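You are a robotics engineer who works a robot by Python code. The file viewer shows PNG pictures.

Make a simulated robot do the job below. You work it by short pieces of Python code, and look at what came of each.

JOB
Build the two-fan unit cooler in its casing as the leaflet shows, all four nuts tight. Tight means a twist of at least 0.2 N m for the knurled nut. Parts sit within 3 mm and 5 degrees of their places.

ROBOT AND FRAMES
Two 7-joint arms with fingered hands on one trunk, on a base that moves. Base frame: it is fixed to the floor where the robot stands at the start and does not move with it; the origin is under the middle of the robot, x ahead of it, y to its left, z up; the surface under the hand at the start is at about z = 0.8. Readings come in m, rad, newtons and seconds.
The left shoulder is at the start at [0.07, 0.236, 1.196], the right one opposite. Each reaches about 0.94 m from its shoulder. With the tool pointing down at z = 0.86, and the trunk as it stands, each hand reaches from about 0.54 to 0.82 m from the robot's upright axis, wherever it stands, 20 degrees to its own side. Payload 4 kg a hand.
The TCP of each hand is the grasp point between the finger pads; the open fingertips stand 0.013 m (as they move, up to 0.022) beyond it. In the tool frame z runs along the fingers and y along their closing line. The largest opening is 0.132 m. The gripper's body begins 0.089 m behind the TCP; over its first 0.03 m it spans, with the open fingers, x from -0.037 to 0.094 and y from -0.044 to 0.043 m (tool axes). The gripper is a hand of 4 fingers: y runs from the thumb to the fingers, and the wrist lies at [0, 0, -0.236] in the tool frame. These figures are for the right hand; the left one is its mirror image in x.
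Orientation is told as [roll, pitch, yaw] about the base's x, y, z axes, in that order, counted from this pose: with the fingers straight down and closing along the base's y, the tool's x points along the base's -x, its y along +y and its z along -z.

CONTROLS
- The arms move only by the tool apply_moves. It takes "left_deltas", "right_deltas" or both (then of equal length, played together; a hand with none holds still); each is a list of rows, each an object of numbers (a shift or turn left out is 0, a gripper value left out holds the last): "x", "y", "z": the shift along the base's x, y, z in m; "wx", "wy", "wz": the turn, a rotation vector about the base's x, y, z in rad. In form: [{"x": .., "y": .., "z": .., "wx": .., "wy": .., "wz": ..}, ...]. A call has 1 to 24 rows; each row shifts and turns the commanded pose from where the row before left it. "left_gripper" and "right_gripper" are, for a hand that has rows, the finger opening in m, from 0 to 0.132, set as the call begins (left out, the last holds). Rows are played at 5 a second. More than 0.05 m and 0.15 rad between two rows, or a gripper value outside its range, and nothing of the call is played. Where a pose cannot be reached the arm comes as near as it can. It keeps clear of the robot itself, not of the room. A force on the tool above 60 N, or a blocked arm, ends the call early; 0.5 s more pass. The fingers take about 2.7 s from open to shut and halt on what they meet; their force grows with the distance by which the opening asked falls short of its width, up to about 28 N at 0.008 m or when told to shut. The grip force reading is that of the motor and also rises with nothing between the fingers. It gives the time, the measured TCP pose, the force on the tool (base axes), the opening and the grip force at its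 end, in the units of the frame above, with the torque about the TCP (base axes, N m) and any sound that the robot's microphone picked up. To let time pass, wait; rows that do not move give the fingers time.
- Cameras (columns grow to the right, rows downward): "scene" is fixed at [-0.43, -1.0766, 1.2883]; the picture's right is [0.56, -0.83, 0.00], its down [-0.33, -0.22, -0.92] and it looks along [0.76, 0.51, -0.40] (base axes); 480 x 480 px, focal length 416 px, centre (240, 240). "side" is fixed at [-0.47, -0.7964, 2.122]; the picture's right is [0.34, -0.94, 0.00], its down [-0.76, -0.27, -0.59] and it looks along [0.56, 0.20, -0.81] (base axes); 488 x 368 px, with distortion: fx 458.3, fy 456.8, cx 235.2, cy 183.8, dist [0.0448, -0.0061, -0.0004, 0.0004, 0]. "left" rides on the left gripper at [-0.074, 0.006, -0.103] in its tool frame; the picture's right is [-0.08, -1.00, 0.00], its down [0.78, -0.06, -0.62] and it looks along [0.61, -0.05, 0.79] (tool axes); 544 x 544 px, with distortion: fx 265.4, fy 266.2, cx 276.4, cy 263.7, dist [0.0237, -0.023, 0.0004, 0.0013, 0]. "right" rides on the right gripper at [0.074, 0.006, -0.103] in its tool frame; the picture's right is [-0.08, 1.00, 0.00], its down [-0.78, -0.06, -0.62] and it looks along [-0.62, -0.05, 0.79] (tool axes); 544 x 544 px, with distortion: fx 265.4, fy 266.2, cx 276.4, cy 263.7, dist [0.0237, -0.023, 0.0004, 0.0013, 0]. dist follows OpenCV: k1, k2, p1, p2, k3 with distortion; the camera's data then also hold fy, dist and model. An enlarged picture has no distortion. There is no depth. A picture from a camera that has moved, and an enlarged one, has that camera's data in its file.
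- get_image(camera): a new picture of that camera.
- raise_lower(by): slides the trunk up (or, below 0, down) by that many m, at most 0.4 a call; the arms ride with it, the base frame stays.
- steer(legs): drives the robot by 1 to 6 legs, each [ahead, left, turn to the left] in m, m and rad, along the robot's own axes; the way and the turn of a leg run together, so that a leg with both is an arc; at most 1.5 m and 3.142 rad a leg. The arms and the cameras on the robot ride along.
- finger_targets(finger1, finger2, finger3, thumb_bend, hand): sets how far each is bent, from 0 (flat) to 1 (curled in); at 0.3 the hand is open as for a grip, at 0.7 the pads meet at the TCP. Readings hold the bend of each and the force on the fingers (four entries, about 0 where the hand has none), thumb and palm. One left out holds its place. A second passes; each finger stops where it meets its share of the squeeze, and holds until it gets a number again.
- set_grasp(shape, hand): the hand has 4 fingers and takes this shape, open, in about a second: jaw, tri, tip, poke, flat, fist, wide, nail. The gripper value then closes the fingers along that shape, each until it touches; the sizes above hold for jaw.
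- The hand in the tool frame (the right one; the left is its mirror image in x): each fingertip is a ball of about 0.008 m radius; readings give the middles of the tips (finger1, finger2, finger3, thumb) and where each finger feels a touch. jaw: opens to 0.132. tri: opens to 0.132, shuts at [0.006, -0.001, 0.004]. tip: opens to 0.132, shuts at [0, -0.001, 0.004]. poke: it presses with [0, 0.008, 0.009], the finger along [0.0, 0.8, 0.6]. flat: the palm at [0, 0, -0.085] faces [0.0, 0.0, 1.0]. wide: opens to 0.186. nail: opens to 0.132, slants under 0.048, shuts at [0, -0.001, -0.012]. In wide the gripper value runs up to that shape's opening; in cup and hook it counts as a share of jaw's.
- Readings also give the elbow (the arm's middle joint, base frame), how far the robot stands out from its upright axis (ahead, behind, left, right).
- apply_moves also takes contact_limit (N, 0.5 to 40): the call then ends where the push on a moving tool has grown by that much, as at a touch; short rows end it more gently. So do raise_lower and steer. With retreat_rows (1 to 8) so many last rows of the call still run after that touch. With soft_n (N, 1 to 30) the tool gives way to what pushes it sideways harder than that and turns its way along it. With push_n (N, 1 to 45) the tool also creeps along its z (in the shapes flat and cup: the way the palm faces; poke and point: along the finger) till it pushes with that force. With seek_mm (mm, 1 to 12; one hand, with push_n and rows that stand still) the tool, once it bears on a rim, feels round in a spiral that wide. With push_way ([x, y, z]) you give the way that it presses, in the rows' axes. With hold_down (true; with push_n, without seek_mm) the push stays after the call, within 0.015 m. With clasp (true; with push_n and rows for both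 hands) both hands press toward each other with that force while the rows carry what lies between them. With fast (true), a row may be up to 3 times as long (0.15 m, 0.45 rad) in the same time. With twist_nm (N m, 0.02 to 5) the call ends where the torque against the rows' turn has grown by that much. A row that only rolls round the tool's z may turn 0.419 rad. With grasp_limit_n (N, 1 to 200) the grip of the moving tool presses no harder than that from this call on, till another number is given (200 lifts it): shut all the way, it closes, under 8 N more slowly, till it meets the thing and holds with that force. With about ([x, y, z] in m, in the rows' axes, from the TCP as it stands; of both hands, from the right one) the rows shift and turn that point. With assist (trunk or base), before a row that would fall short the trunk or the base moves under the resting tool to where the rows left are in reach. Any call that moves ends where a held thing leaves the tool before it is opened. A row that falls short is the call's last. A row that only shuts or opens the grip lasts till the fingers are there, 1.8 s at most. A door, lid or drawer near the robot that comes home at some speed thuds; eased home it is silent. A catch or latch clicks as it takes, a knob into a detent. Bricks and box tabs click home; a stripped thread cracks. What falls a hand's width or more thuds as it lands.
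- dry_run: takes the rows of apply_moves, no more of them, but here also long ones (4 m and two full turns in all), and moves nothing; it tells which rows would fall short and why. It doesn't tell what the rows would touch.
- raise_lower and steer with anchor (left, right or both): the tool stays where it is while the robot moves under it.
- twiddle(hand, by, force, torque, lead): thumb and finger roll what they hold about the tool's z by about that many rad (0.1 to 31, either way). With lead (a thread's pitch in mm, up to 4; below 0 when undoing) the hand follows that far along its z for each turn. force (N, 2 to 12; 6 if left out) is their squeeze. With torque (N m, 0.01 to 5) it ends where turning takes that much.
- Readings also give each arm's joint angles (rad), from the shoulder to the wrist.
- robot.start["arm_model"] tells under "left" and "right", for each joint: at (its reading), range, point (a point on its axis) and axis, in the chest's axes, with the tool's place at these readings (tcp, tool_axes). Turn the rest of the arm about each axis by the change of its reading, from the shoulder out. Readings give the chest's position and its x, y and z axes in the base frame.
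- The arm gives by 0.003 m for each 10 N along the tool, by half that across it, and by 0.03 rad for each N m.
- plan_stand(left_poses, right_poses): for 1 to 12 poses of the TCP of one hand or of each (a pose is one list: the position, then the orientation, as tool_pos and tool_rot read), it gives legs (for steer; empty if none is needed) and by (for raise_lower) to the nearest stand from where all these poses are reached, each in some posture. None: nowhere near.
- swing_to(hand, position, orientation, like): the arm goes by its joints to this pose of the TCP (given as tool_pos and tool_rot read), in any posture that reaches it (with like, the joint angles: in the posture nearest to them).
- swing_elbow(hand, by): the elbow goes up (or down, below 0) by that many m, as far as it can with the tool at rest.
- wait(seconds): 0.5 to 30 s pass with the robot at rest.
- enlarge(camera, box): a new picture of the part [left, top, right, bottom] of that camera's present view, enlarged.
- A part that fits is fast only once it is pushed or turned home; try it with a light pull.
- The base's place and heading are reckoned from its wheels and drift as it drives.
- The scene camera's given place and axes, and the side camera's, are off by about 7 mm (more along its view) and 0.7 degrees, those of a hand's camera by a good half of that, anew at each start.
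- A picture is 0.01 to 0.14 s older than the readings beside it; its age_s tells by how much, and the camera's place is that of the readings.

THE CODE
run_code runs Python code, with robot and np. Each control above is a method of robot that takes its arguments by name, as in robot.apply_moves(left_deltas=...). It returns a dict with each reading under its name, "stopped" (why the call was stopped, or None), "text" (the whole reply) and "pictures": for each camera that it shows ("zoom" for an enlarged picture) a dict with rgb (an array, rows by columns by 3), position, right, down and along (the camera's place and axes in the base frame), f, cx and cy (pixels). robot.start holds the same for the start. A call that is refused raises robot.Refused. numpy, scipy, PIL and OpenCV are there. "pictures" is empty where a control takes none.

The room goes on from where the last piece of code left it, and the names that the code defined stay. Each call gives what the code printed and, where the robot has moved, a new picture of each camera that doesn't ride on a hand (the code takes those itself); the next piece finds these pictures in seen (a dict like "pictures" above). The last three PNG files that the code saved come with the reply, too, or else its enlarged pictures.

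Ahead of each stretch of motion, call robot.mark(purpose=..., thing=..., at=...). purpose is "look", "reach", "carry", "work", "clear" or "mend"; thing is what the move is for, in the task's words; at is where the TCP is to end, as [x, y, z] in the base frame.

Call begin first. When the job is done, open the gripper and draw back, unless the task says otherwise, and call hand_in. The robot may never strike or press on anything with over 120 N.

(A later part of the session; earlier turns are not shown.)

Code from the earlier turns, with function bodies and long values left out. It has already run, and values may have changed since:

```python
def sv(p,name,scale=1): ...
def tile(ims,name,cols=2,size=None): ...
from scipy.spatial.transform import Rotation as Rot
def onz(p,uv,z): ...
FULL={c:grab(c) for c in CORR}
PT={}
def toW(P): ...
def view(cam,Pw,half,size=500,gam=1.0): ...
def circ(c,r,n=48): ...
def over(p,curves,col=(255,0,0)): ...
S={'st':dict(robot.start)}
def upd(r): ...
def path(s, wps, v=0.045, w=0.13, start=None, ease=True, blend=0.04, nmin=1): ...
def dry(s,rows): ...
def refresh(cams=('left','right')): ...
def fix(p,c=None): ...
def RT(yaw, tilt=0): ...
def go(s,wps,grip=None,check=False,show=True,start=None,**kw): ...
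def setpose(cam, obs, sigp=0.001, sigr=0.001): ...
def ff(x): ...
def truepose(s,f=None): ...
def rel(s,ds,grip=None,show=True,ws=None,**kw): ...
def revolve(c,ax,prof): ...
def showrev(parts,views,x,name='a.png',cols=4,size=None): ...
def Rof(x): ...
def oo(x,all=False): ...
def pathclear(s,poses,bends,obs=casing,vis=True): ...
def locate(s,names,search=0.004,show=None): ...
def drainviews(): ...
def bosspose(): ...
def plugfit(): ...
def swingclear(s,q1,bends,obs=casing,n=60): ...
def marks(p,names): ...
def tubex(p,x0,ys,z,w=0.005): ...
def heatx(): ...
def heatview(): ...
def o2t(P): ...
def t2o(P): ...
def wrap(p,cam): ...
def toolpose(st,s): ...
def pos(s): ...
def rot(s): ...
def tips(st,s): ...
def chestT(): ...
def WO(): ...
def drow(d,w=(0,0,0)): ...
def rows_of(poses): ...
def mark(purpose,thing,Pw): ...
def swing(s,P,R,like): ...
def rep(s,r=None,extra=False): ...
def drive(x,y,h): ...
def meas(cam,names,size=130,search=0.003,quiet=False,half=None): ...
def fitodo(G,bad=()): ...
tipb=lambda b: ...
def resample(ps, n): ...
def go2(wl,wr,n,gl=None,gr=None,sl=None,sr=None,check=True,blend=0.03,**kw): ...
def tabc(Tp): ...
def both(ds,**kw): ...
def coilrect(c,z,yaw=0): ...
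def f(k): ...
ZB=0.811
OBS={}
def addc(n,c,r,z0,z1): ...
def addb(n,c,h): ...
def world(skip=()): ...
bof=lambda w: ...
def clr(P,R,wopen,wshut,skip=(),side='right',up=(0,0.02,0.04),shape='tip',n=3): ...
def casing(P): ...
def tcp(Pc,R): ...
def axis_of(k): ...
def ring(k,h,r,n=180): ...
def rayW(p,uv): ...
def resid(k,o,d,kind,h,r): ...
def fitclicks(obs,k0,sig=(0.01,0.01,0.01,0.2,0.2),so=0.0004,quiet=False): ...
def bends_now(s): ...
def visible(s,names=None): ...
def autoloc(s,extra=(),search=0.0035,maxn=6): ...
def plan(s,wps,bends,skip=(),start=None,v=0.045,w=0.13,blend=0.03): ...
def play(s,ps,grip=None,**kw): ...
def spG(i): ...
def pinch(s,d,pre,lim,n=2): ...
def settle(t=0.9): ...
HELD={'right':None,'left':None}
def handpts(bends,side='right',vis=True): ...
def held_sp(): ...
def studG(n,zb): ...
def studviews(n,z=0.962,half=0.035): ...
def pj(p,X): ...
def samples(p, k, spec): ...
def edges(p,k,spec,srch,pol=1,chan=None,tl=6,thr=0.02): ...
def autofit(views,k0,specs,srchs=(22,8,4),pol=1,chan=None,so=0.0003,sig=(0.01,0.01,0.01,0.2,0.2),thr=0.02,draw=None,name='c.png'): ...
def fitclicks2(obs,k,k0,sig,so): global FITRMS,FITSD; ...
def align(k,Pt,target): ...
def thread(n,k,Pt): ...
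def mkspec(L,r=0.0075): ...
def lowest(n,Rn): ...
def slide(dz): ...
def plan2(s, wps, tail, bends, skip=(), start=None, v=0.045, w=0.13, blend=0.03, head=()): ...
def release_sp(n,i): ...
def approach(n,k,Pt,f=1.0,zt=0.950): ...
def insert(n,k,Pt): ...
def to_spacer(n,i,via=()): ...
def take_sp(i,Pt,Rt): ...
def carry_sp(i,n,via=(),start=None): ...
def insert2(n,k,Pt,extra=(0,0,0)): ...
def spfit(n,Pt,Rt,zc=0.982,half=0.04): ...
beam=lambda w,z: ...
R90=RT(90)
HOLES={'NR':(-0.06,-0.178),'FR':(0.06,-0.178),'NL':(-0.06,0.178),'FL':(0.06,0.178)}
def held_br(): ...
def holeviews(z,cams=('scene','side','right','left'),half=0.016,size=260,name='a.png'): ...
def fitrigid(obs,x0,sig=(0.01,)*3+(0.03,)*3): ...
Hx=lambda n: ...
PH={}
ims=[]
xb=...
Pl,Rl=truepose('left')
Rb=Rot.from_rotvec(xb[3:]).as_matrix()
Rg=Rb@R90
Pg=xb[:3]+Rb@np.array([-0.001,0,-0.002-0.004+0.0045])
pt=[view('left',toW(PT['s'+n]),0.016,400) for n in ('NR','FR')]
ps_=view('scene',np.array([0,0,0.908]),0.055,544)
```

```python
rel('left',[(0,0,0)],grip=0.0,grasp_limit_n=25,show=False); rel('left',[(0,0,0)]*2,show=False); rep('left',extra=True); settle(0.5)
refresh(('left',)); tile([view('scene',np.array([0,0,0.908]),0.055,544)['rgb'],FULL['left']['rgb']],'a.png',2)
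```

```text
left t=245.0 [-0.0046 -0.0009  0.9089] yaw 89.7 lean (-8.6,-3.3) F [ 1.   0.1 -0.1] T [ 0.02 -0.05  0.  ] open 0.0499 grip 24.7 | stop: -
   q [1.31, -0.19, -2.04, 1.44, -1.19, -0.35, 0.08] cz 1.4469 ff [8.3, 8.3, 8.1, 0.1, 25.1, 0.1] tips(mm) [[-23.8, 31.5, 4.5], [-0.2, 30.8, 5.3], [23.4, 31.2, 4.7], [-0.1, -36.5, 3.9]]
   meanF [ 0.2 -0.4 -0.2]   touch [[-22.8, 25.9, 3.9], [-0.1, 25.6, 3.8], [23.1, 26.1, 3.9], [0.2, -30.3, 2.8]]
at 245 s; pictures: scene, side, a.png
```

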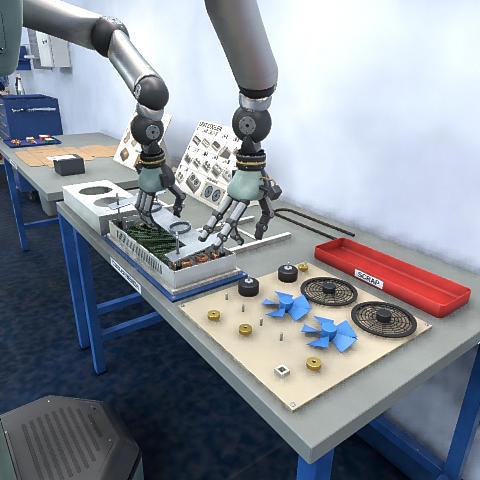

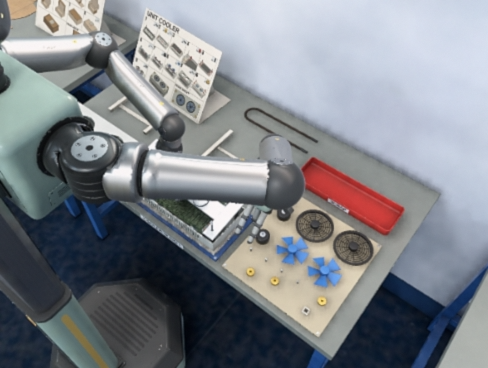

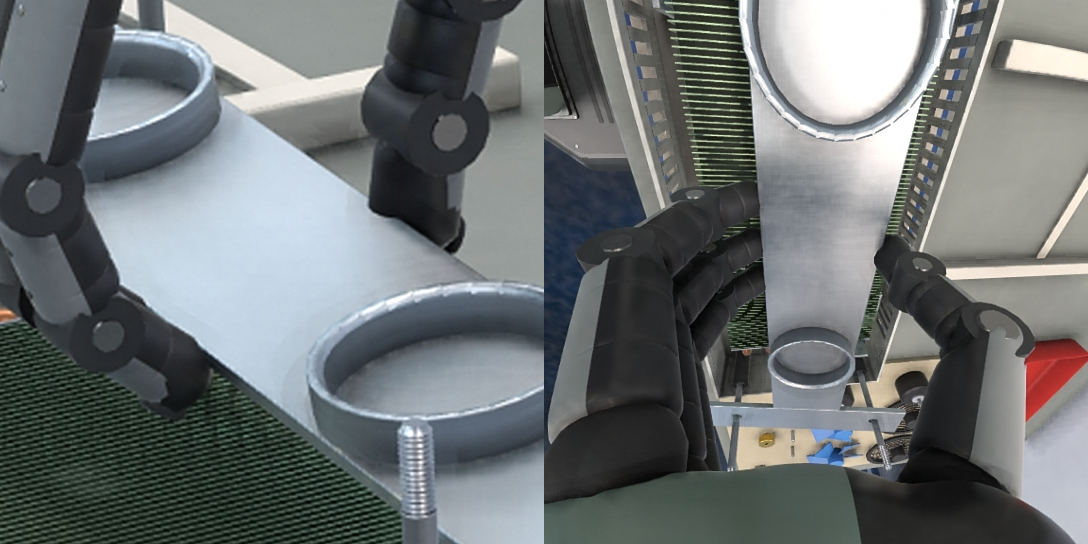

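```python
w=np.radians([-0.8,3.0,0])
rel('left',[(0,0,0.002),(0,0,0.002),(0,0,0.001),(0,0,0),(0,0,0)],ws=[w*0.4,w*0.4,w*0.2,w*0,w*0],show=False); rep('left',extra=True); settle(0.5)
def plateviews(zs):
    global PH
    refresh(('left',)); PH={}; ims=[]
    for cam,n in (('scene','NR'),('scene','NL'),('left','NR'),('left','FR')):
        p=view(cam,np.r_[HOLES[n],zs[n]],0.02,400); PH[cam,n]=p; ims.append(over(p,[circ(np.r_[HOLES[n],zs[n]],0.004)]))
    tile(ims,'a.png',4)
plateviews({'NR':0.893+0.005+0.0031+0.0025,'NL':0.913+0.005+0.0031-0.0025,'FR':0.911+0.005-0.0031+0.0025})
```

```text
left t=246.1 [-0.0039 -0.0015  0.916 ] yaw 89.8 lean (-5.6,-2.5) F [ 0.6  0.1 -3.9] T [ 0.03 -0.01  0.03] open 0.0499 grip 24.8 | stop: -
   q [1.32, -0.16, -2.02, 1.44, -1.19, -0.29, 0.04] cz 1.4469 ff [8.1, 9.2, 8.1, 0.1, 24.9, 0.1] tips(mm) [[-23.8, 31.5, 4.5], [-0.2, 30.8, 5.3], [23.4, 31.2, 4.7], [-0.1, -36.5, 3.9]]
   meanF [-0.9  0.5 -4. ]   touch [[-22.5, 26.9, 3.8], [0.3, 25.6, 5.1], [23.2, 25.9, 4.8], [0.0, -30.1, 3.7]]
at 246 s; pictures: scene, side, a.png
```

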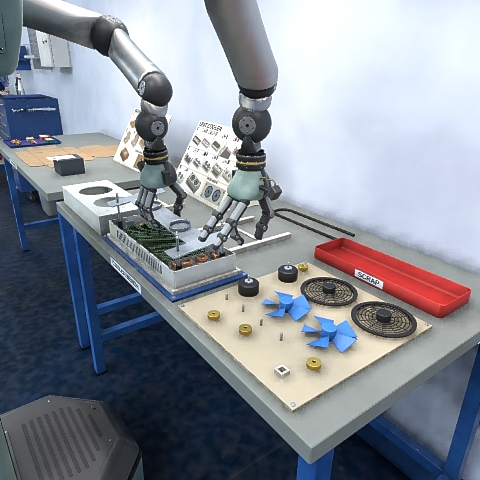

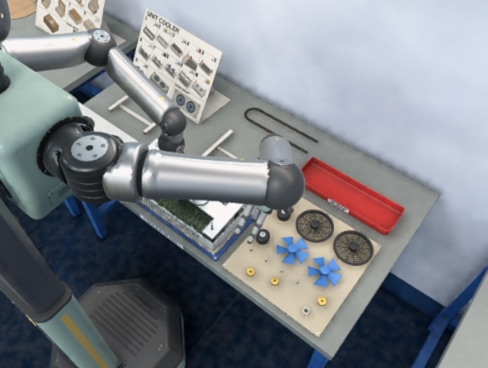

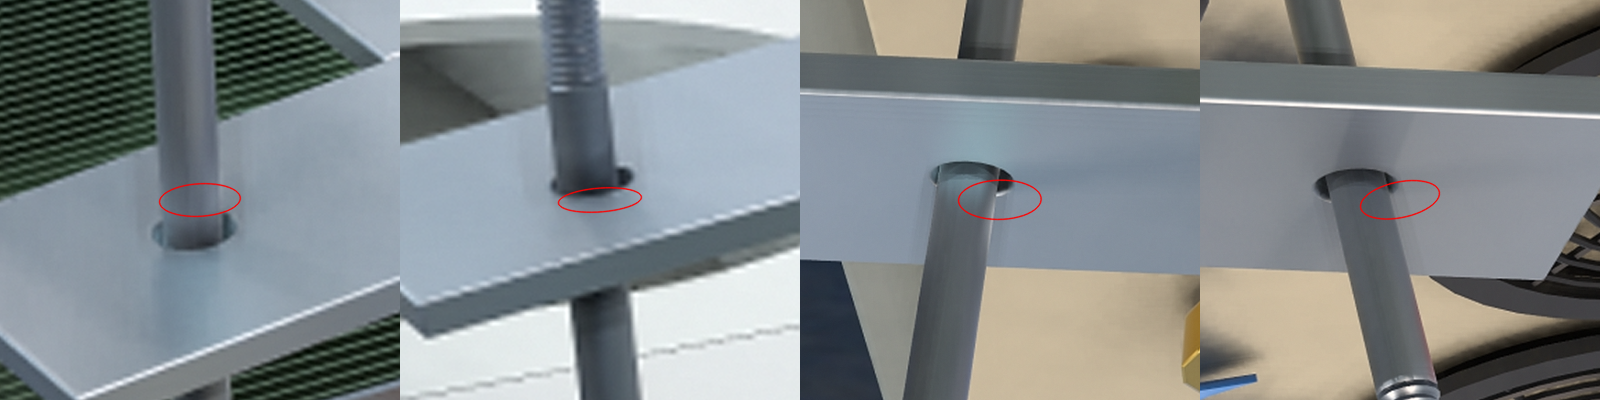

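```python
w=np.radians([-3.2,5.9,0.1])
rel('left',[(0.0001,0,-0.001)]*5,ws=[w*x for x in (0.15,0.25,0.25,0.22,0.13)],show=False); settle(0.6); rep('left',extra=True)
plateviews({'NR':0.9125,'NL':0.9125,'FR':0.9125})
```

```text
left t=247.6 [-0.0023 -0.001   0.909 ] yaw 90.1 lean (0.3,0.7) F [-1.   0.4 -4.2] T [0.02 0.02 0.01] open 0.0499 grip 25.0 | stop: -
   q [1.3, -0.1, -1.99, 1.4, -1.13, -0.2, -0.07] cz 1.4469 ff [8.1, 9.1, 8.1, 0.0, 25.2, 0.0] tips(mm) [[-23.8, 31.5, 4.5], [-0.2, 30.8, 5.3], [23.4, 31.2, 4.7], [-0.1, -36.5, 3.9]]
   touch [[-23.6, 25.4, 3.2], [-0.2, 26.2, 5.4], [22.9, 26.1, 3.7], [0.1, -29.7, 2.9]]
at 248 s; pictures: scene, side, a.png
```

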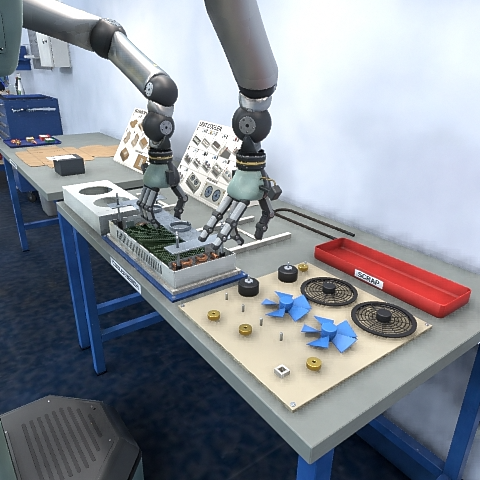

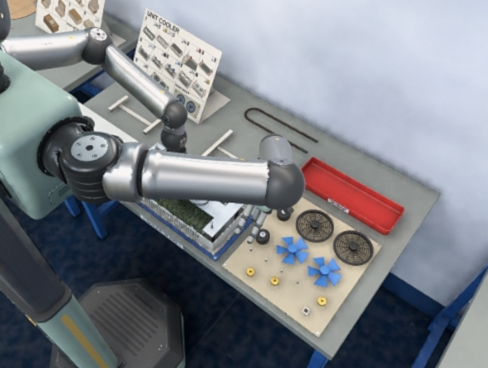

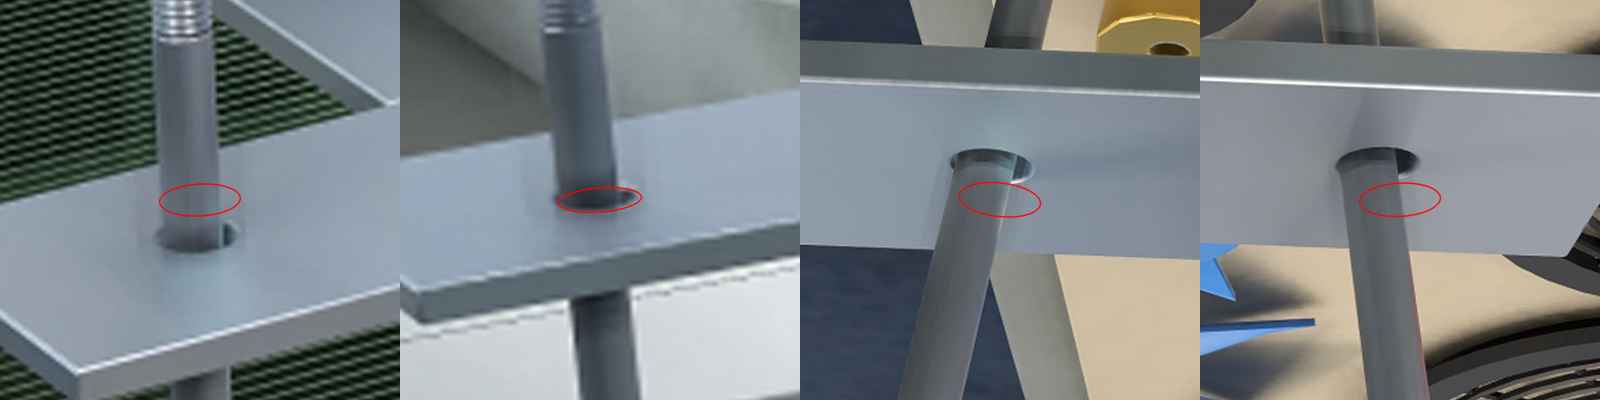

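```python
mark('carry','fan bridge',np.array([0,0,0.871]))
w=np.radians([-0.65,0,0])
ds=[(-0.0004,0,-0.002),(-0.0003,0,-0.003)]+[(0,0,-0.004)]*7+[(0,0,-0.003),(0,0,-0.0015)]
r=rel('left',ds,ws=[w/2,w/2]+[w*0]*9,contact_limit=3,show=False); settle(0.6); rep('left',extra=True)
plateviews({'NR':0.873,'NL':0.873,'FR':0.873}); sv(view('scene',np.array([-0.036,-0.015,0.863]),0.025,500),'b.png')
```

```text
left t=250.1 [-0.0046 -0.0009  0.8722] yaw 90.0 lean (0.2,1.3) F [-0.3  0.1 -5.9] T [-0.    0.01  0.02] open 0.0499 grip 24.8 | stop: -
   q [1.24, -0.12, -2.03, 1.32, -1.06, -0.22, -0.13] cz 1.4469 ff [8.2, 9.0, 8.0, 0.1, 25.2, 0.0] tips(mm) [[-23.8, 31.5, 4.5], [-0.2, 30.8, 5.3], [23.4, 31.2, 4.7], [-0.1, -36.5, 3.9]]
   touch [[-23.3, 25.6, 3.7], [0.5, 26.0, 4.8], [22.4, 25.7, 4.6], [0.3, -29.4, 2.6]]
at 250 s; pictures: scene, side, a.png, b.png
```

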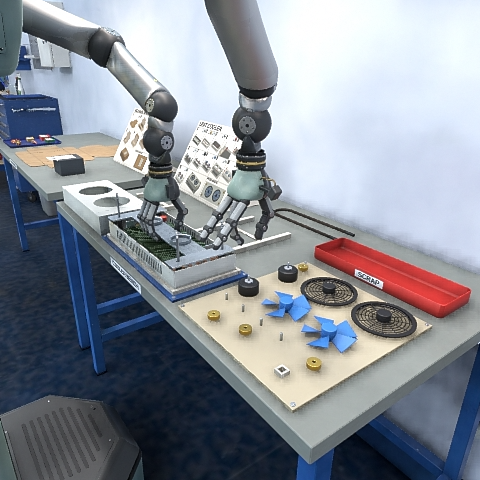

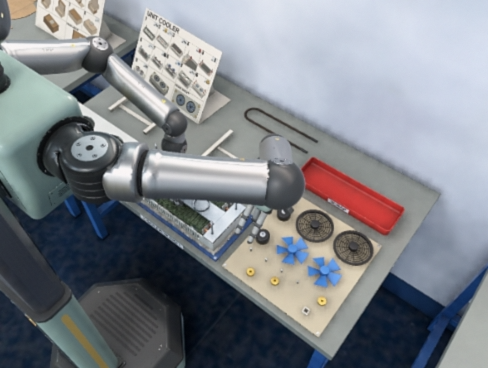

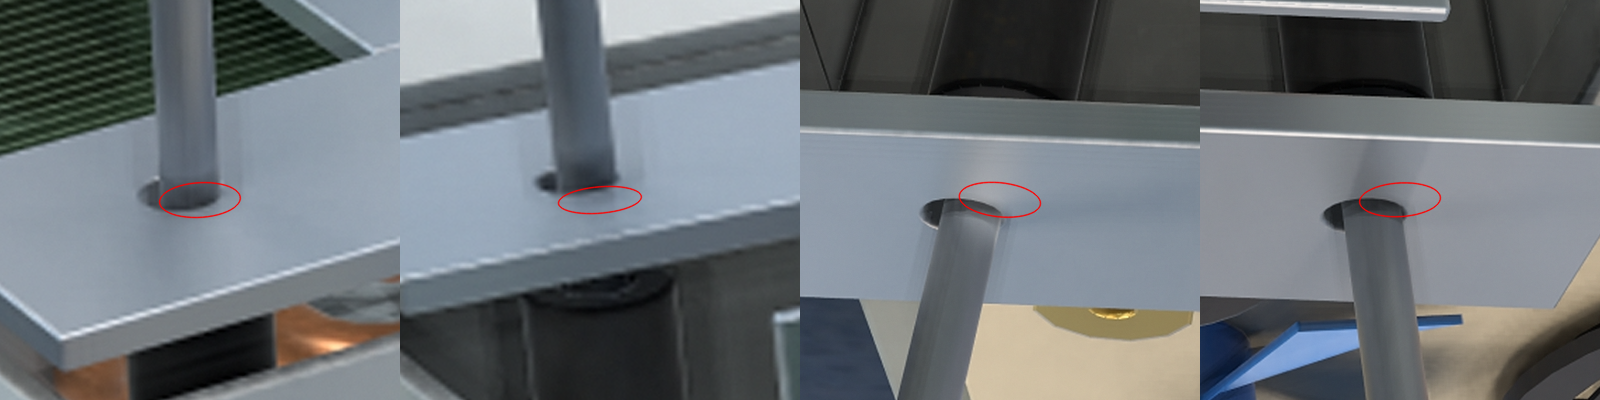

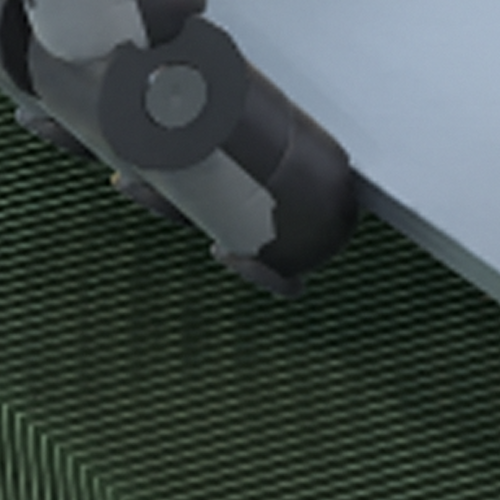

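```python
print(toW(onz(fix(PH['scene','NR']),(63,338),0.8735)),toW(onz(fix(PH['scene','NR']),(180,195),0.8735)))
rel('left',[(0.0007,0,-0.0012),(0,0,0)],show=False)
mark('clear','fan bridge',np.array([0,0,0.95]))
rel('left',[(0,0,0)],grip=0.068,show=False); settle(0.6); rep('left',extra=True)
plateviews({'NR':0.8682,'NL':0.8682,'FR':0.8682}); sv(view('scene',np.array([0,0,0.87]),0.19,700),'b.png')
```

```text
[-0.086  -0.1984  0.8735] [-0.0616 -0.1768  0.8735]
left t=252.2 [-0.003  -0.0022  0.8729] yaw 90.0 lean (0.2,1.3) F [-0.4 -0.4  0. ] T [-0.02  0.02  0.02] open 0.0687 grip 0.0 | stop: -
   q [1.24, -0.12, -2.03, 1.31, -1.06, -0.22, -0.13] cz 1.4469 ff [0.0, 0.0, 0.0, 0.0, 0.0, 0.0] tips(mm) [[-23.4, 42.2, 5.7], [-0.2, 42.5, 4.9], [23.0, 42.2, 6.2], [-0.3, -44.5, 2.8]]
   meanF [-0.1 -0.  -1.4]
at 252 s; pictures: scene, side, a.png, b.png
```

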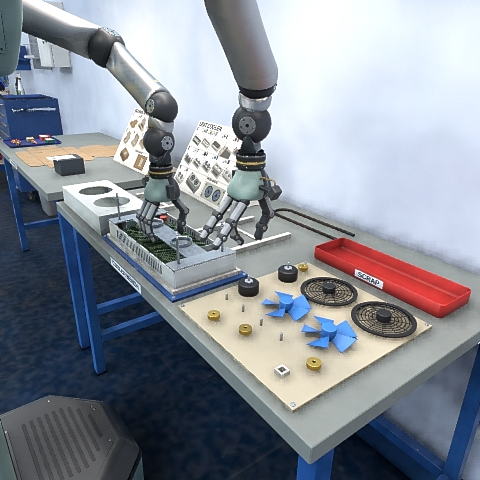

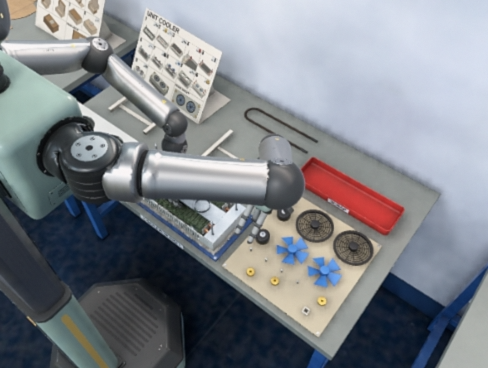

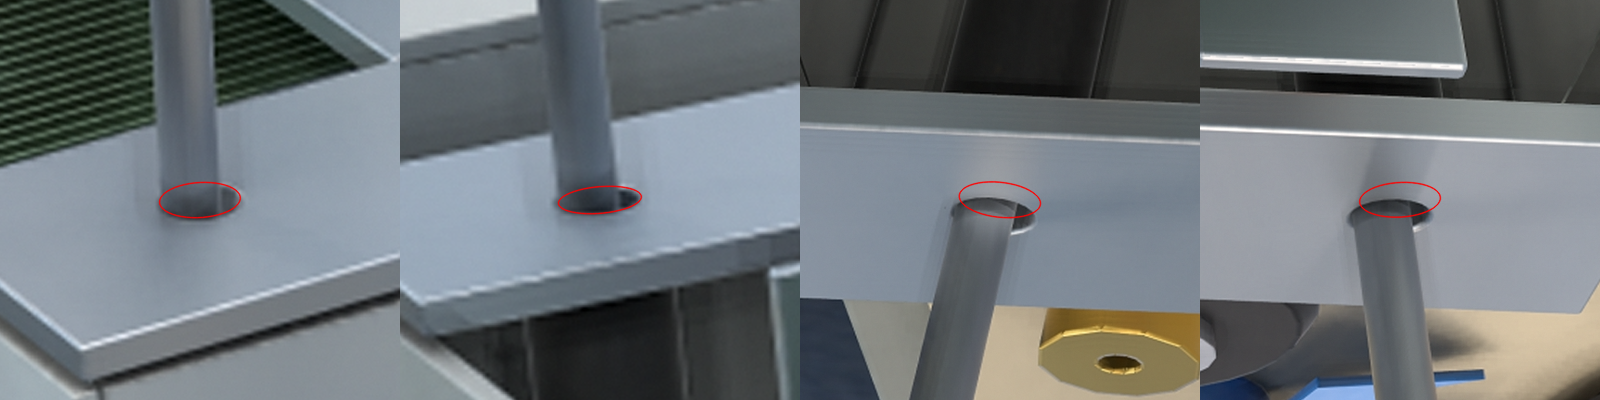

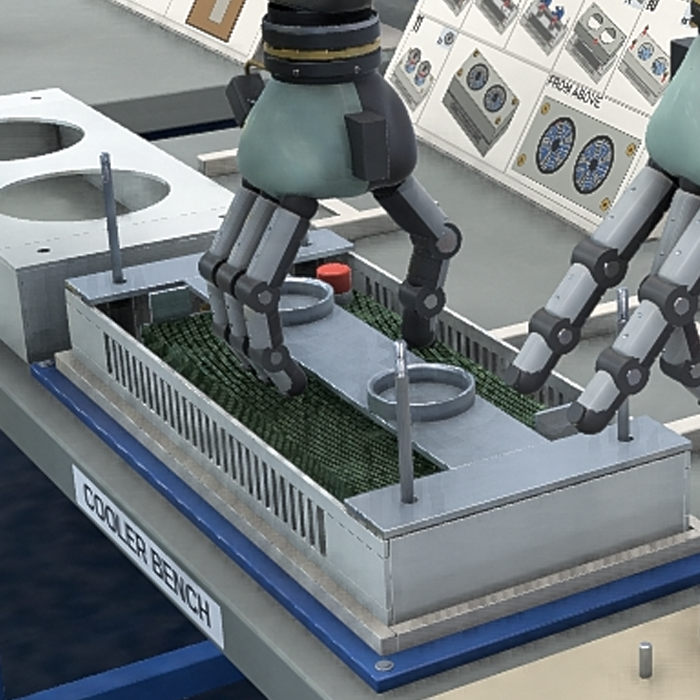

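```python
ZBR=0.868
addb('beam',(0.0008,0,0.866),(0.028,0.17,0.002)); 
for s_ in (1,-1): addb('bar%d'%s_,(0.0008,s_*0.18,0.866),(0.084,0.02,0.002))
for n in ('FL','NL','FR','NR'): OBS.pop('spF'+n,None)
Pr,Rr=autoloc('right')
m1=toW(PT['m1']); m2=toW(PT['m2'])
def mcurves(c,z0=0.8105): k=np.r_[c[:2],z0,0,0]; return [ring(k,0,0.022),ring(k,0.026,0.022),ring(k,0.044,0.0025)]
ims=[over(view(cam,c-[0,0,0.02],0.035,500),mcurves(c)) for c in (m1,m2) for cam in ('right','scene')]
ims+=[view('scene',toW(PT['fan1'])-[0,0,0.01],0.06,500)['rgb'],view('side',toW(PT['fan2'])-[0,0,0.01],0.06,500)['rgb']]
tile(ims,'a.png',3)
```

```text
right nut1 [0.2 0.9]; bNL [-0.1  0.6]; nut4 [-0.9  0.1]; jNR [0.1 0.3]; bFL [-0.8  0. ]
true [ 0.0531 -0.2925  0.9438] read [ 0.0517 -0.2927  0.944 ] res [ 0.22 -0.21 -0.2  -0.03 -0.04  0.07 -0.08  0.1   0.09  0.05]
at 252 s; pictures: l1.png, a.png
```

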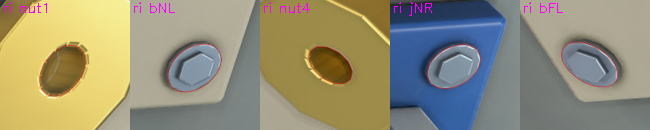

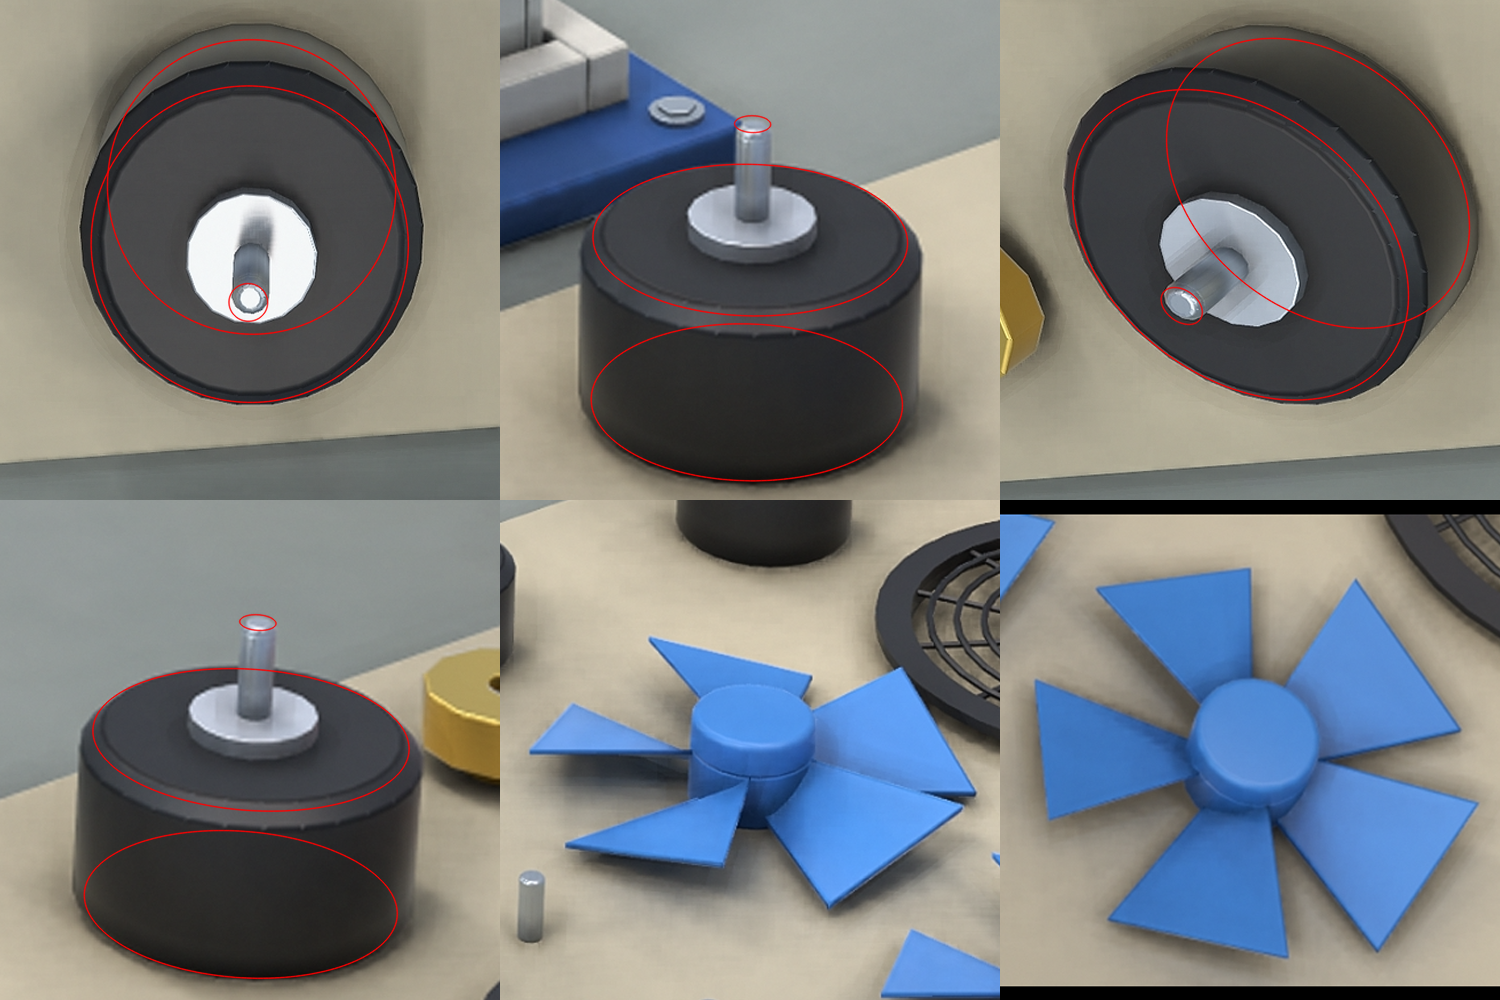

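```python
m1=np.array([0.0528,-0.2929,0.8545]); m2=np.array([0.1697,-0.2954,0.8545])
for i,c in ((1,m1),(2,m2)): addc('m%d'%i,c,0.024,ZB,0.8365); addc('m%ds'%i,c,0.003,ZB,0.855)
for i in (1,2): addc('fan%d'%i,toW(PT['fan%d'%i]),0.055,ZB,0.835)
for i in range(1,5): addc('peg%d'%i,toW(PT['sp%d'%i]),0.003,ZB,0.827)
ZMG=0.8105+0.019
for i,c in ((1,m1),(2,m2)):
    print(i,[(yaw,clr(tcp([c[0],c[1],ZMG],RT(yaw)),RT(yaw),0.062,0.044,('m1','m1s','m%d'%i,'board'),n=1)[0]) for yaw in (45,60,75,90,105,120)])
for y in (0.08,-0.08):
    print(y,[(yaw,clr(tcp([0.0008,y,ZBR+0.019],RT(yaw)),RT(yaw),0.058,0.044,('beam',),n=1)[0]) for yaw in (45,60,75,90,105,120)])
```

```text
1 [(45, ('wallR', np.float64(-4.1))), (60, ('wallR', np.float64(13.5))), (75, ('peg1', np.float64(9.9))), (90, ('peg1', np.float64(7.2))), (105, ('peg2', np.float64(8.4))), (120, ('peg2', np.float64(-3.7)))]
2 [(45, ('g1', np.float64(7.4))), (60, ('g1', np.float64(14.8))), (75, ('nut4', np.float64(9.6))), (90, ('nut4', np.float64(3.0))), (105, ('fan1', np.float64(0.3))), (120, ('fan1', np.float64(-6.0)))]
0.08 [(45, ('studNL', np.float64(-1.0))), (60, ('tabL', np.float64(7.0))), (75, ('tabL', np.float64(13.5))), (90, ('capF', np.float64(13.7))), (105, ('capF', np.float64(6.5))), (120, ('capF', np.float64(3.5)))]
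-0.08 [(45, ('wallN', np.float64(19.2))), (60, ('wallN', np.float64(17.2))), (75, ('wallN', np.float64(17.0))), (90, ('wallN', np.float64(17.3))), (105, ('wallN', np.float64(17.0))), (120, ('wallN', np.float64(17.2)))]
at 252 s; pictures: none, as the robot has not moved
```

```python
R75=RT(75); mG=lambda c:tcp([c[0],c[1],ZMG],R75)
lc=np.mean([toW(PT[n]) for n in ['lidNR','lidFR','lidNL','lidFL']],0); print(lc)
Pl=pos('left')+[0.002,0.002,0]
pl_=resample(path('left',[(np.array([0,0.0,0.95]),R90),(np.array([-0.003,0.08,0.985]),R90),(np.array([-0.01,0.32,0.985]),R90),(np.array([lc[0],lc[1],0.95]),R90)],v=0.004,w=0.0125,ease=False,blend=0.03,start=(Pl,rot('left'))),15)
tl=[0.014,0.011,0.008,0.005,0.003,0.001]
pr_=resample(path('right',[(mG(m1)+[0,0,sum(tl)+0.001],R75)],v=0.004,w=0.0125,ease=False,start=(Pr,Rr)),9)
for dz in tl: pr_.append((pr_[-1][0]-[0,0,dz],R75))
print(pathclear('left',pl_,[bof(0.068)]*4,obs=world(('coil','bends'))),pathclear('right',pr_,tipb(bof(0.062)),obs=world(('m1','m1s','board'))))
t=robot.dry_run(left_deltas=rows_of(pl_),right_deltas=rows_of(pr_))['text'].split('\n')[0]; print(t); assert 'every row' in t
mark('reach','fan motor 1',mG(m1))
upd(robot.apply_moves(left_deltas=rows_of(pl_),right_deltas=rows_of(pr_),right_gripper=0.062)); settle(); rep('left'); rep('right',extra=True)
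Pt,Rt=autoloc('right'); print('to go (tool)',Rt.T@(mG(m1)-Pt))
def mcurves(c,z0=0.8105): k=np.r_[c[:2],z0,0,0]; return [ring(k,0,0.024),ring(k,0.0235,0.024),ring(k,0.029,0.009),ring(k,0.044,0.0025)]
tile([over(view(cam,m1-[0,0,0.02],0.045,500),mcurves(m1)) for cam in ('right','scene')]+[FULL['right']['rgb']],'a.png',3)
```

```text
[-0.0152  0.444   0.8654]
(0.0067, 'beam', 71, array([-0.001 , -0.0001,  0.8792])) (0.0101, 'peg1', 35, array([ 0.0518, -0.2926,  0.835 ]))
every row is in reach
left t=256.2 [-0.017   0.4434  0.9493] yaw 90.1 lean (-0.0,0.3) F [0.2 0.4 0.5] T [-0.01  0.03  0.03] open 0.0677 grip 0.1 | stop: -
right t=256.2 [ 0.0512 -0.2925  0.8374] yaw 75.1 lean (0.1,0.2) F [0.2 0.4 0.7] T [ 0.01  0.03 -0.03] open 0.0609 grip 0.0 | stop: -
   q [1.25, 0.89, -2.12, 1.46, -0.76, -0.12, -0.72] cz 1.4463 ff [0.0, 0.1, 0.0, 0.0, 0.1, 0.0] tips(mm) [[22.2, 100.2, -11.3], [-0.3, 38.6, 6.0], [-23.2, 103.2, -11.8], [1.3, -40.7, 3.6]]
right jFR [-0.9 -1.5]
true [ 0.0512 -0.2916  0.8361] read [ 0.0512 -0.2925  0.8374] res [-0.    0.02]
to go (tool) [ 0.0008 -0.0009  0.0021]
at 256 s; pictures: scene, side, l1.png, a.png
```

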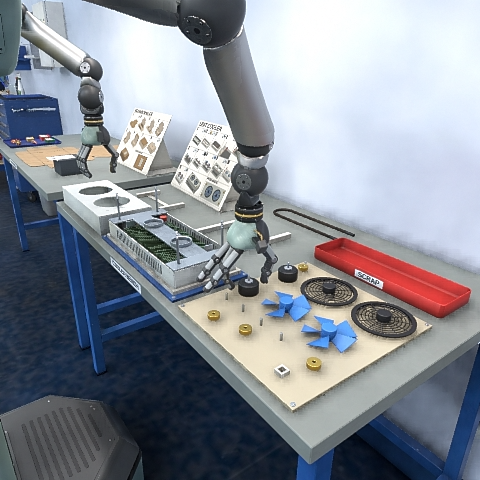

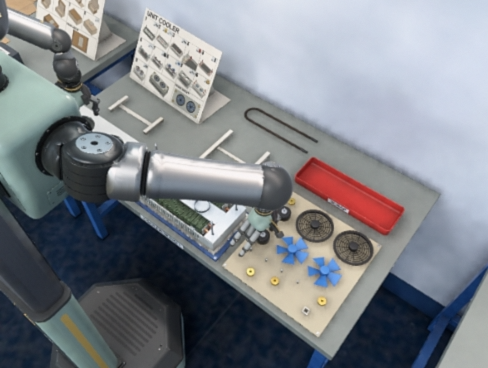

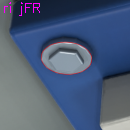

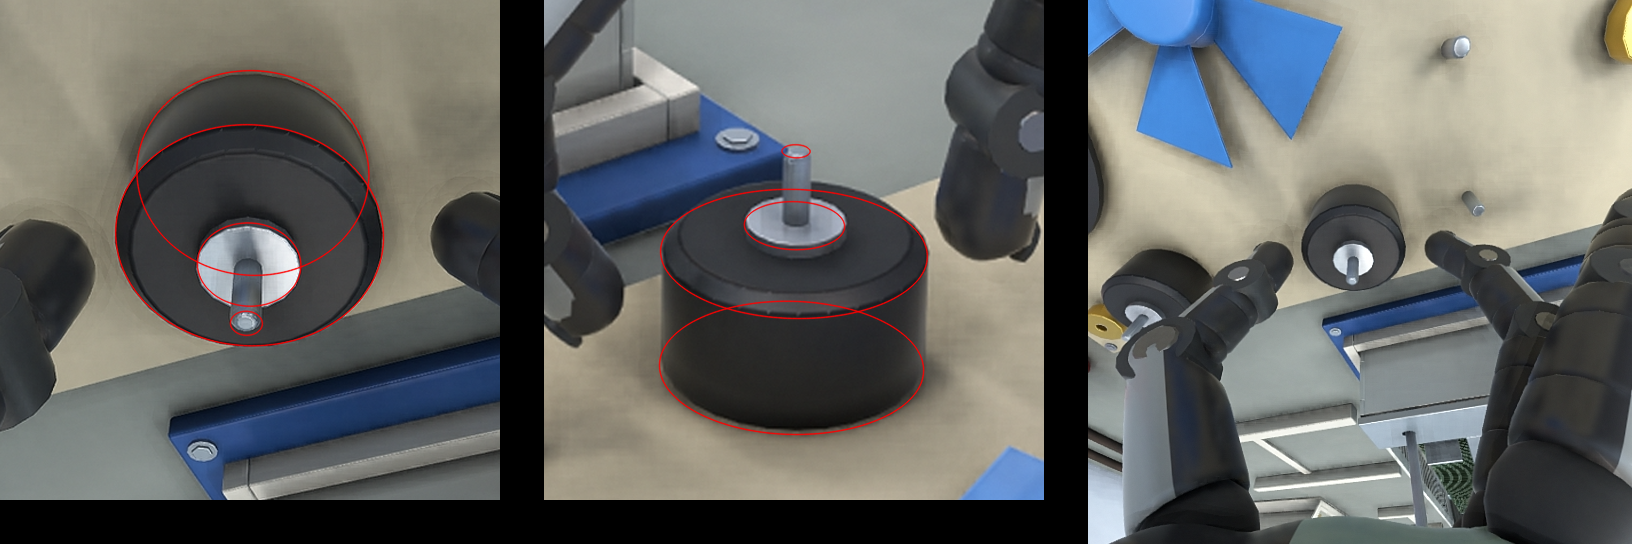

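```python
d=mG(m1)-Pt+[0,0,-0.0003]
rel('right',[d,(0,0,0),(0,0,0),(0,0,0)],grip=0.0,grasp_limit_n=18,show=False)
if S['st']['right_finger forces'][1]<12: rel('right',[(0,0,0)],show=False)
rep('right',extra=True); settle(0.5); refresh(('right',))
tile([over(view(cam,m1-[0,0,0.02],0.045,500),mcurves(m1)) for cam in ('right','scene')],'a.png',2)
```

```text
right t=258.2 [ 0.0514 -0.292   0.8336] yaw 75.1 lean (0.1,0.2) F [ 0.4 -0.2 -0.2] T [ 0.05  0.01 -0.01] open 0.0425 grip 17.7 | stop: -
   q [1.25, 0.89, -2.12, 1.45, -0.76, -0.12, -0.72] cz 1.4463 ff [0.0, 16.0, 0.0, 0.0, 16.0, 0.1] tips(mm) [[22.9, 86.7, 0.4], [-1.0, 27.8, 4.9], [-22.5, 88.6, -1.1], [-0.8, -32.2, 3.5]]
   meanF [0.2 0.  0.2]   touch [None, [1.0, 22.7, 4.8], None, [0.4, -24.6, 2.7]]
at 258 s; pictures: scene, side, a.png
```

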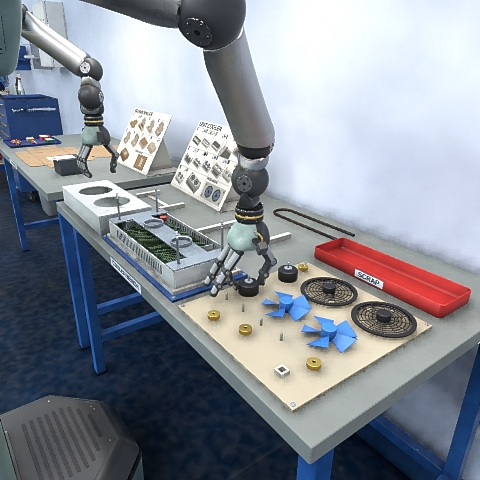

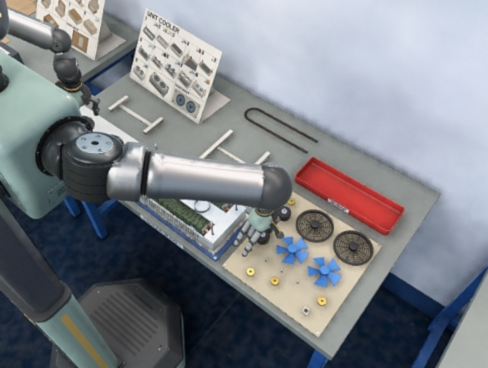

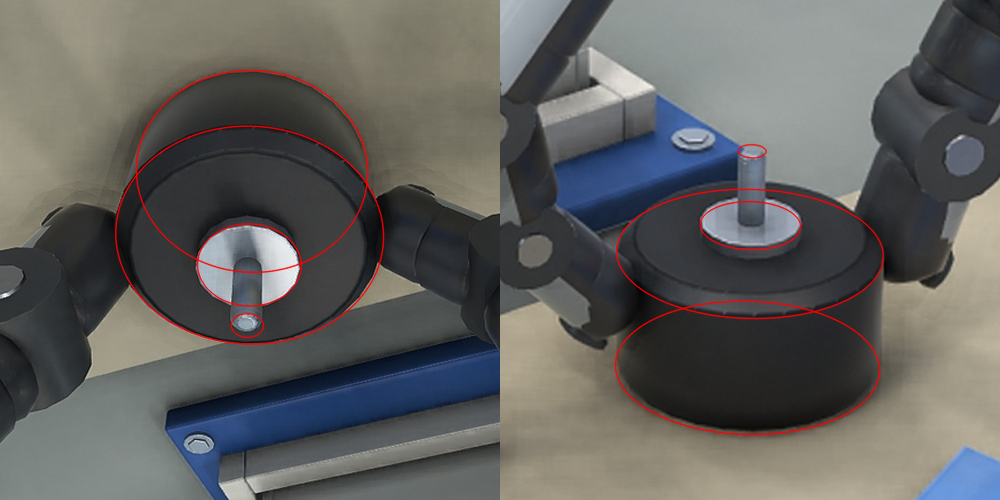

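```python
def held_cyl(r,z0,z1,n=14,rr=0.004):
    a=np.linspace(0,2*np.pi,n,endpoint=False); P=np.array([[(r-rr)*np.cos(t),(r-rr)*np.sin(t)-0.001,z] for t in a for z in (z0+rr,z1-rr)]); return (P,np.full(len(P),rr))
RING={'L':np.array([0.0008,0.08,0.878]),'R':np.array([0.0008,-0.08,0.878])}
for n,c in RING.items(): addc('ring'+n,c,0.028,ZBR,0.878)
def carry_m(i,c,n):
    HELD['right']=held_cyl(0.024,-0.0025,0.0235); OBS.pop('m%d'%i); OBS.pop('m%ds'%i); P0=mG(c); tl=[0.016,0.011,0.007,0.004,0.002]
    Hh=tcp(np.r_[RING[n][:2],0.888+0.019],R75); top=Hh+[0,0,sum(tl)]
    wps=[(np.r_[P0[:2]+[-0.005,0.015],0.96],R75),(np.array([0.25*P0[0]+0.015,-0.22,0.992]),R75),(np.array([0.004,-0.115,0.992]),R75)]+([(np.r_[top[0],top[1]-0.03,0.975],R75)] if n=='L' else [(np.r_[top[0],top[1]-0.008,0.985],R75)])+[(top,R75)]
    ps,c_,ok=plan2('right',wps,tl,[0.25,bof(0.043),0.25,bof(0.043)],skip=('board',),head=[0.005,0.012],blend=0.025,v=0.042,start=(P0,rot('right')))
    assert ok and c_>0.006
    mark('carry','fan motor %d'%i,Hh-[0,0,0.02]); play('right',ps); settle(); rep('right',extra=True)
carry_m(1,m1,'L')
refresh(('right',)); print(visible('right'))
PV=[view(cam,RING['L']+[0,0,0.015],0.045,544) for cam in ('right','scene','side')]
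km=np.r_[RING['L'][:2],0.888,0,0]; kr=np.r_[RING['L'],0,0]
tile([over(p,[ring(km,0,0.024),ring(km,0.0235,0.024),ring(kr,0,0.0277),ring(kr,-0.01,0.028)]) for p in PV]+[FULL['right']['rgb']],'a.png',2)
```

```text
20 rows; clearance (0.01, 'ringL') [-0.     0.08   0.912] every row is in reach
right t=263.3 [0.0016 0.0797 0.912 ] yaw 75.1 lean (-0.1,-0.2) F [ 0.3  0.1 -1.6] T [-0.04  0.01  0.01] open 0.0425 grip 18.2 | stop: -
right t=263.3 [0.0016 0.0797 0.912 ] yaw 75.1 lean (-0.1,-0.2) F [ 0.3  0.1 -1.6] T [-0.04  0.01  0.01] open 0.0425 grip 18.2 | stop: -
   q [1.32, 0.18, -1.98, 1.65, -1.13, -0.29, 0.16] cz 1.4455 ff [0.0, 15.9, 0.1, 0.0, 15.8, 0.0] tips(mm) [[22.6, 78.2, 4.2], [-1.0, 27.8, 4.9], [-22.7, 77.6, 2.7], [-0.8, -32.2, 3.5]]
   touch [None, [1.4, 23.2, 5.7], None, [0.2, -24.8, 3.8]]
['lidFR']
at 263 s; pictures: scene, side, a.png
```

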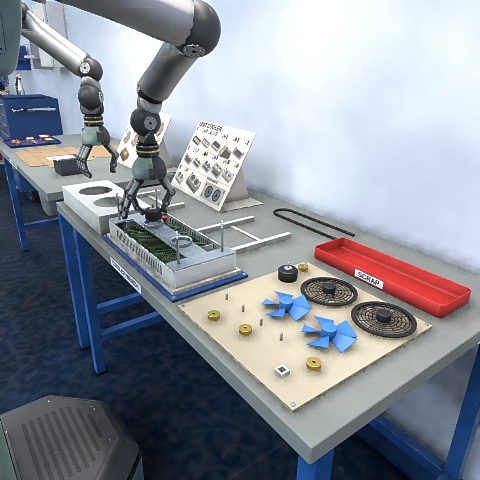

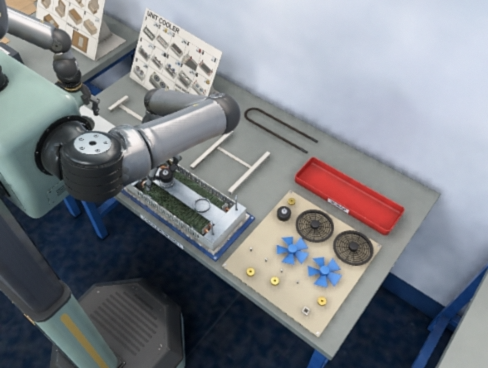

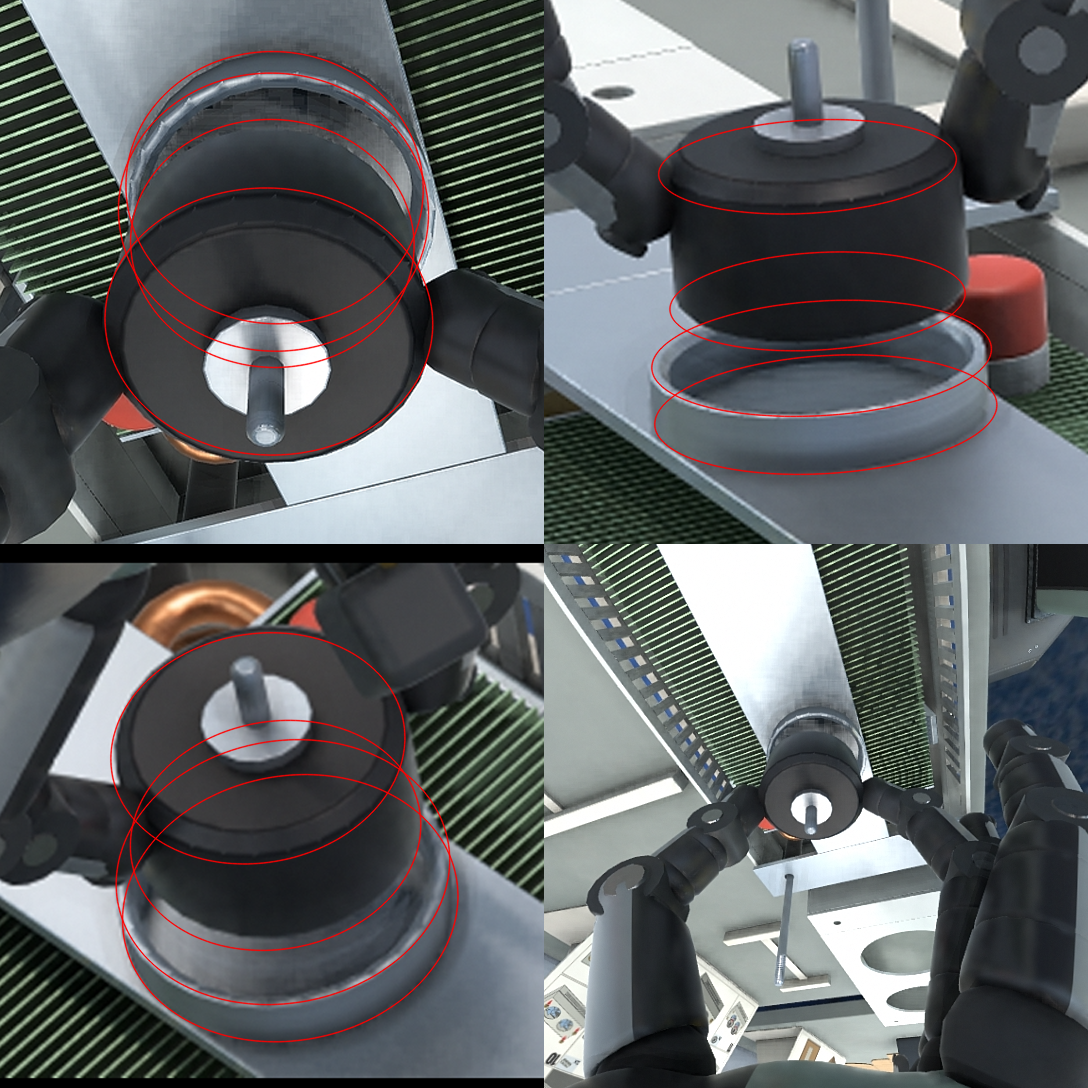

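```python
RING['L'][:2]=[0.0003,0.0802]
ds=[(-0.0008,0.0001,-0.004),(-0.0006,0.0001,-0.003),(0,0,-0.003)]+[(0,0,-0.002)]*7
r=rel('right',ds,contact_limit=4,show=False); settle(0.5); rep('right',extra=True)
def mviews(n):
    refresh(('right',)); PV=[view(cam,RING[n]+[0,0,0.008],0.045,544) for cam in ('right','scene','side')]; km=np.r_[RING[n][:2],ZBR,0,0]
    tile([over(p,[ring(km,0.0235,0.024),ring(km,0.044,0.0025),ring(km,0.01,0.0277)]) for p in PV],'a.png',3)
mviews('L')
```

```text
right t=265.8 [-0.0019  0.0793  0.8909] yaw 75.1 lean (-0.1,-0.2) F [-0.   0.9  0.5] T [-0.03  0.03 -0.03] open 0.0425 grip 17.8 | stop: stopped in row 10 (right hand): the force on the tool changed by as much as was asked; the commanded pose now 
   q [1.28, 0.17, -2.0, 1.61, -1.09, -0.31, 0.13] cz 1.4454 ff [0.0, 16.5, 0.1, 0.0, 16.4, 0.0] tips(mm) [[22.6, 78.2, 4.2], [-1.0, 27.8, 4.9], [-22.7, 77.6, 2.7], [-0.3, -30.5, 3.3]]
   touch [None, [1.6, 23.2, 5.2], None, [1.6, -25.2, 2.6]]
at 266 s; pictures: scene, side, a.png
```

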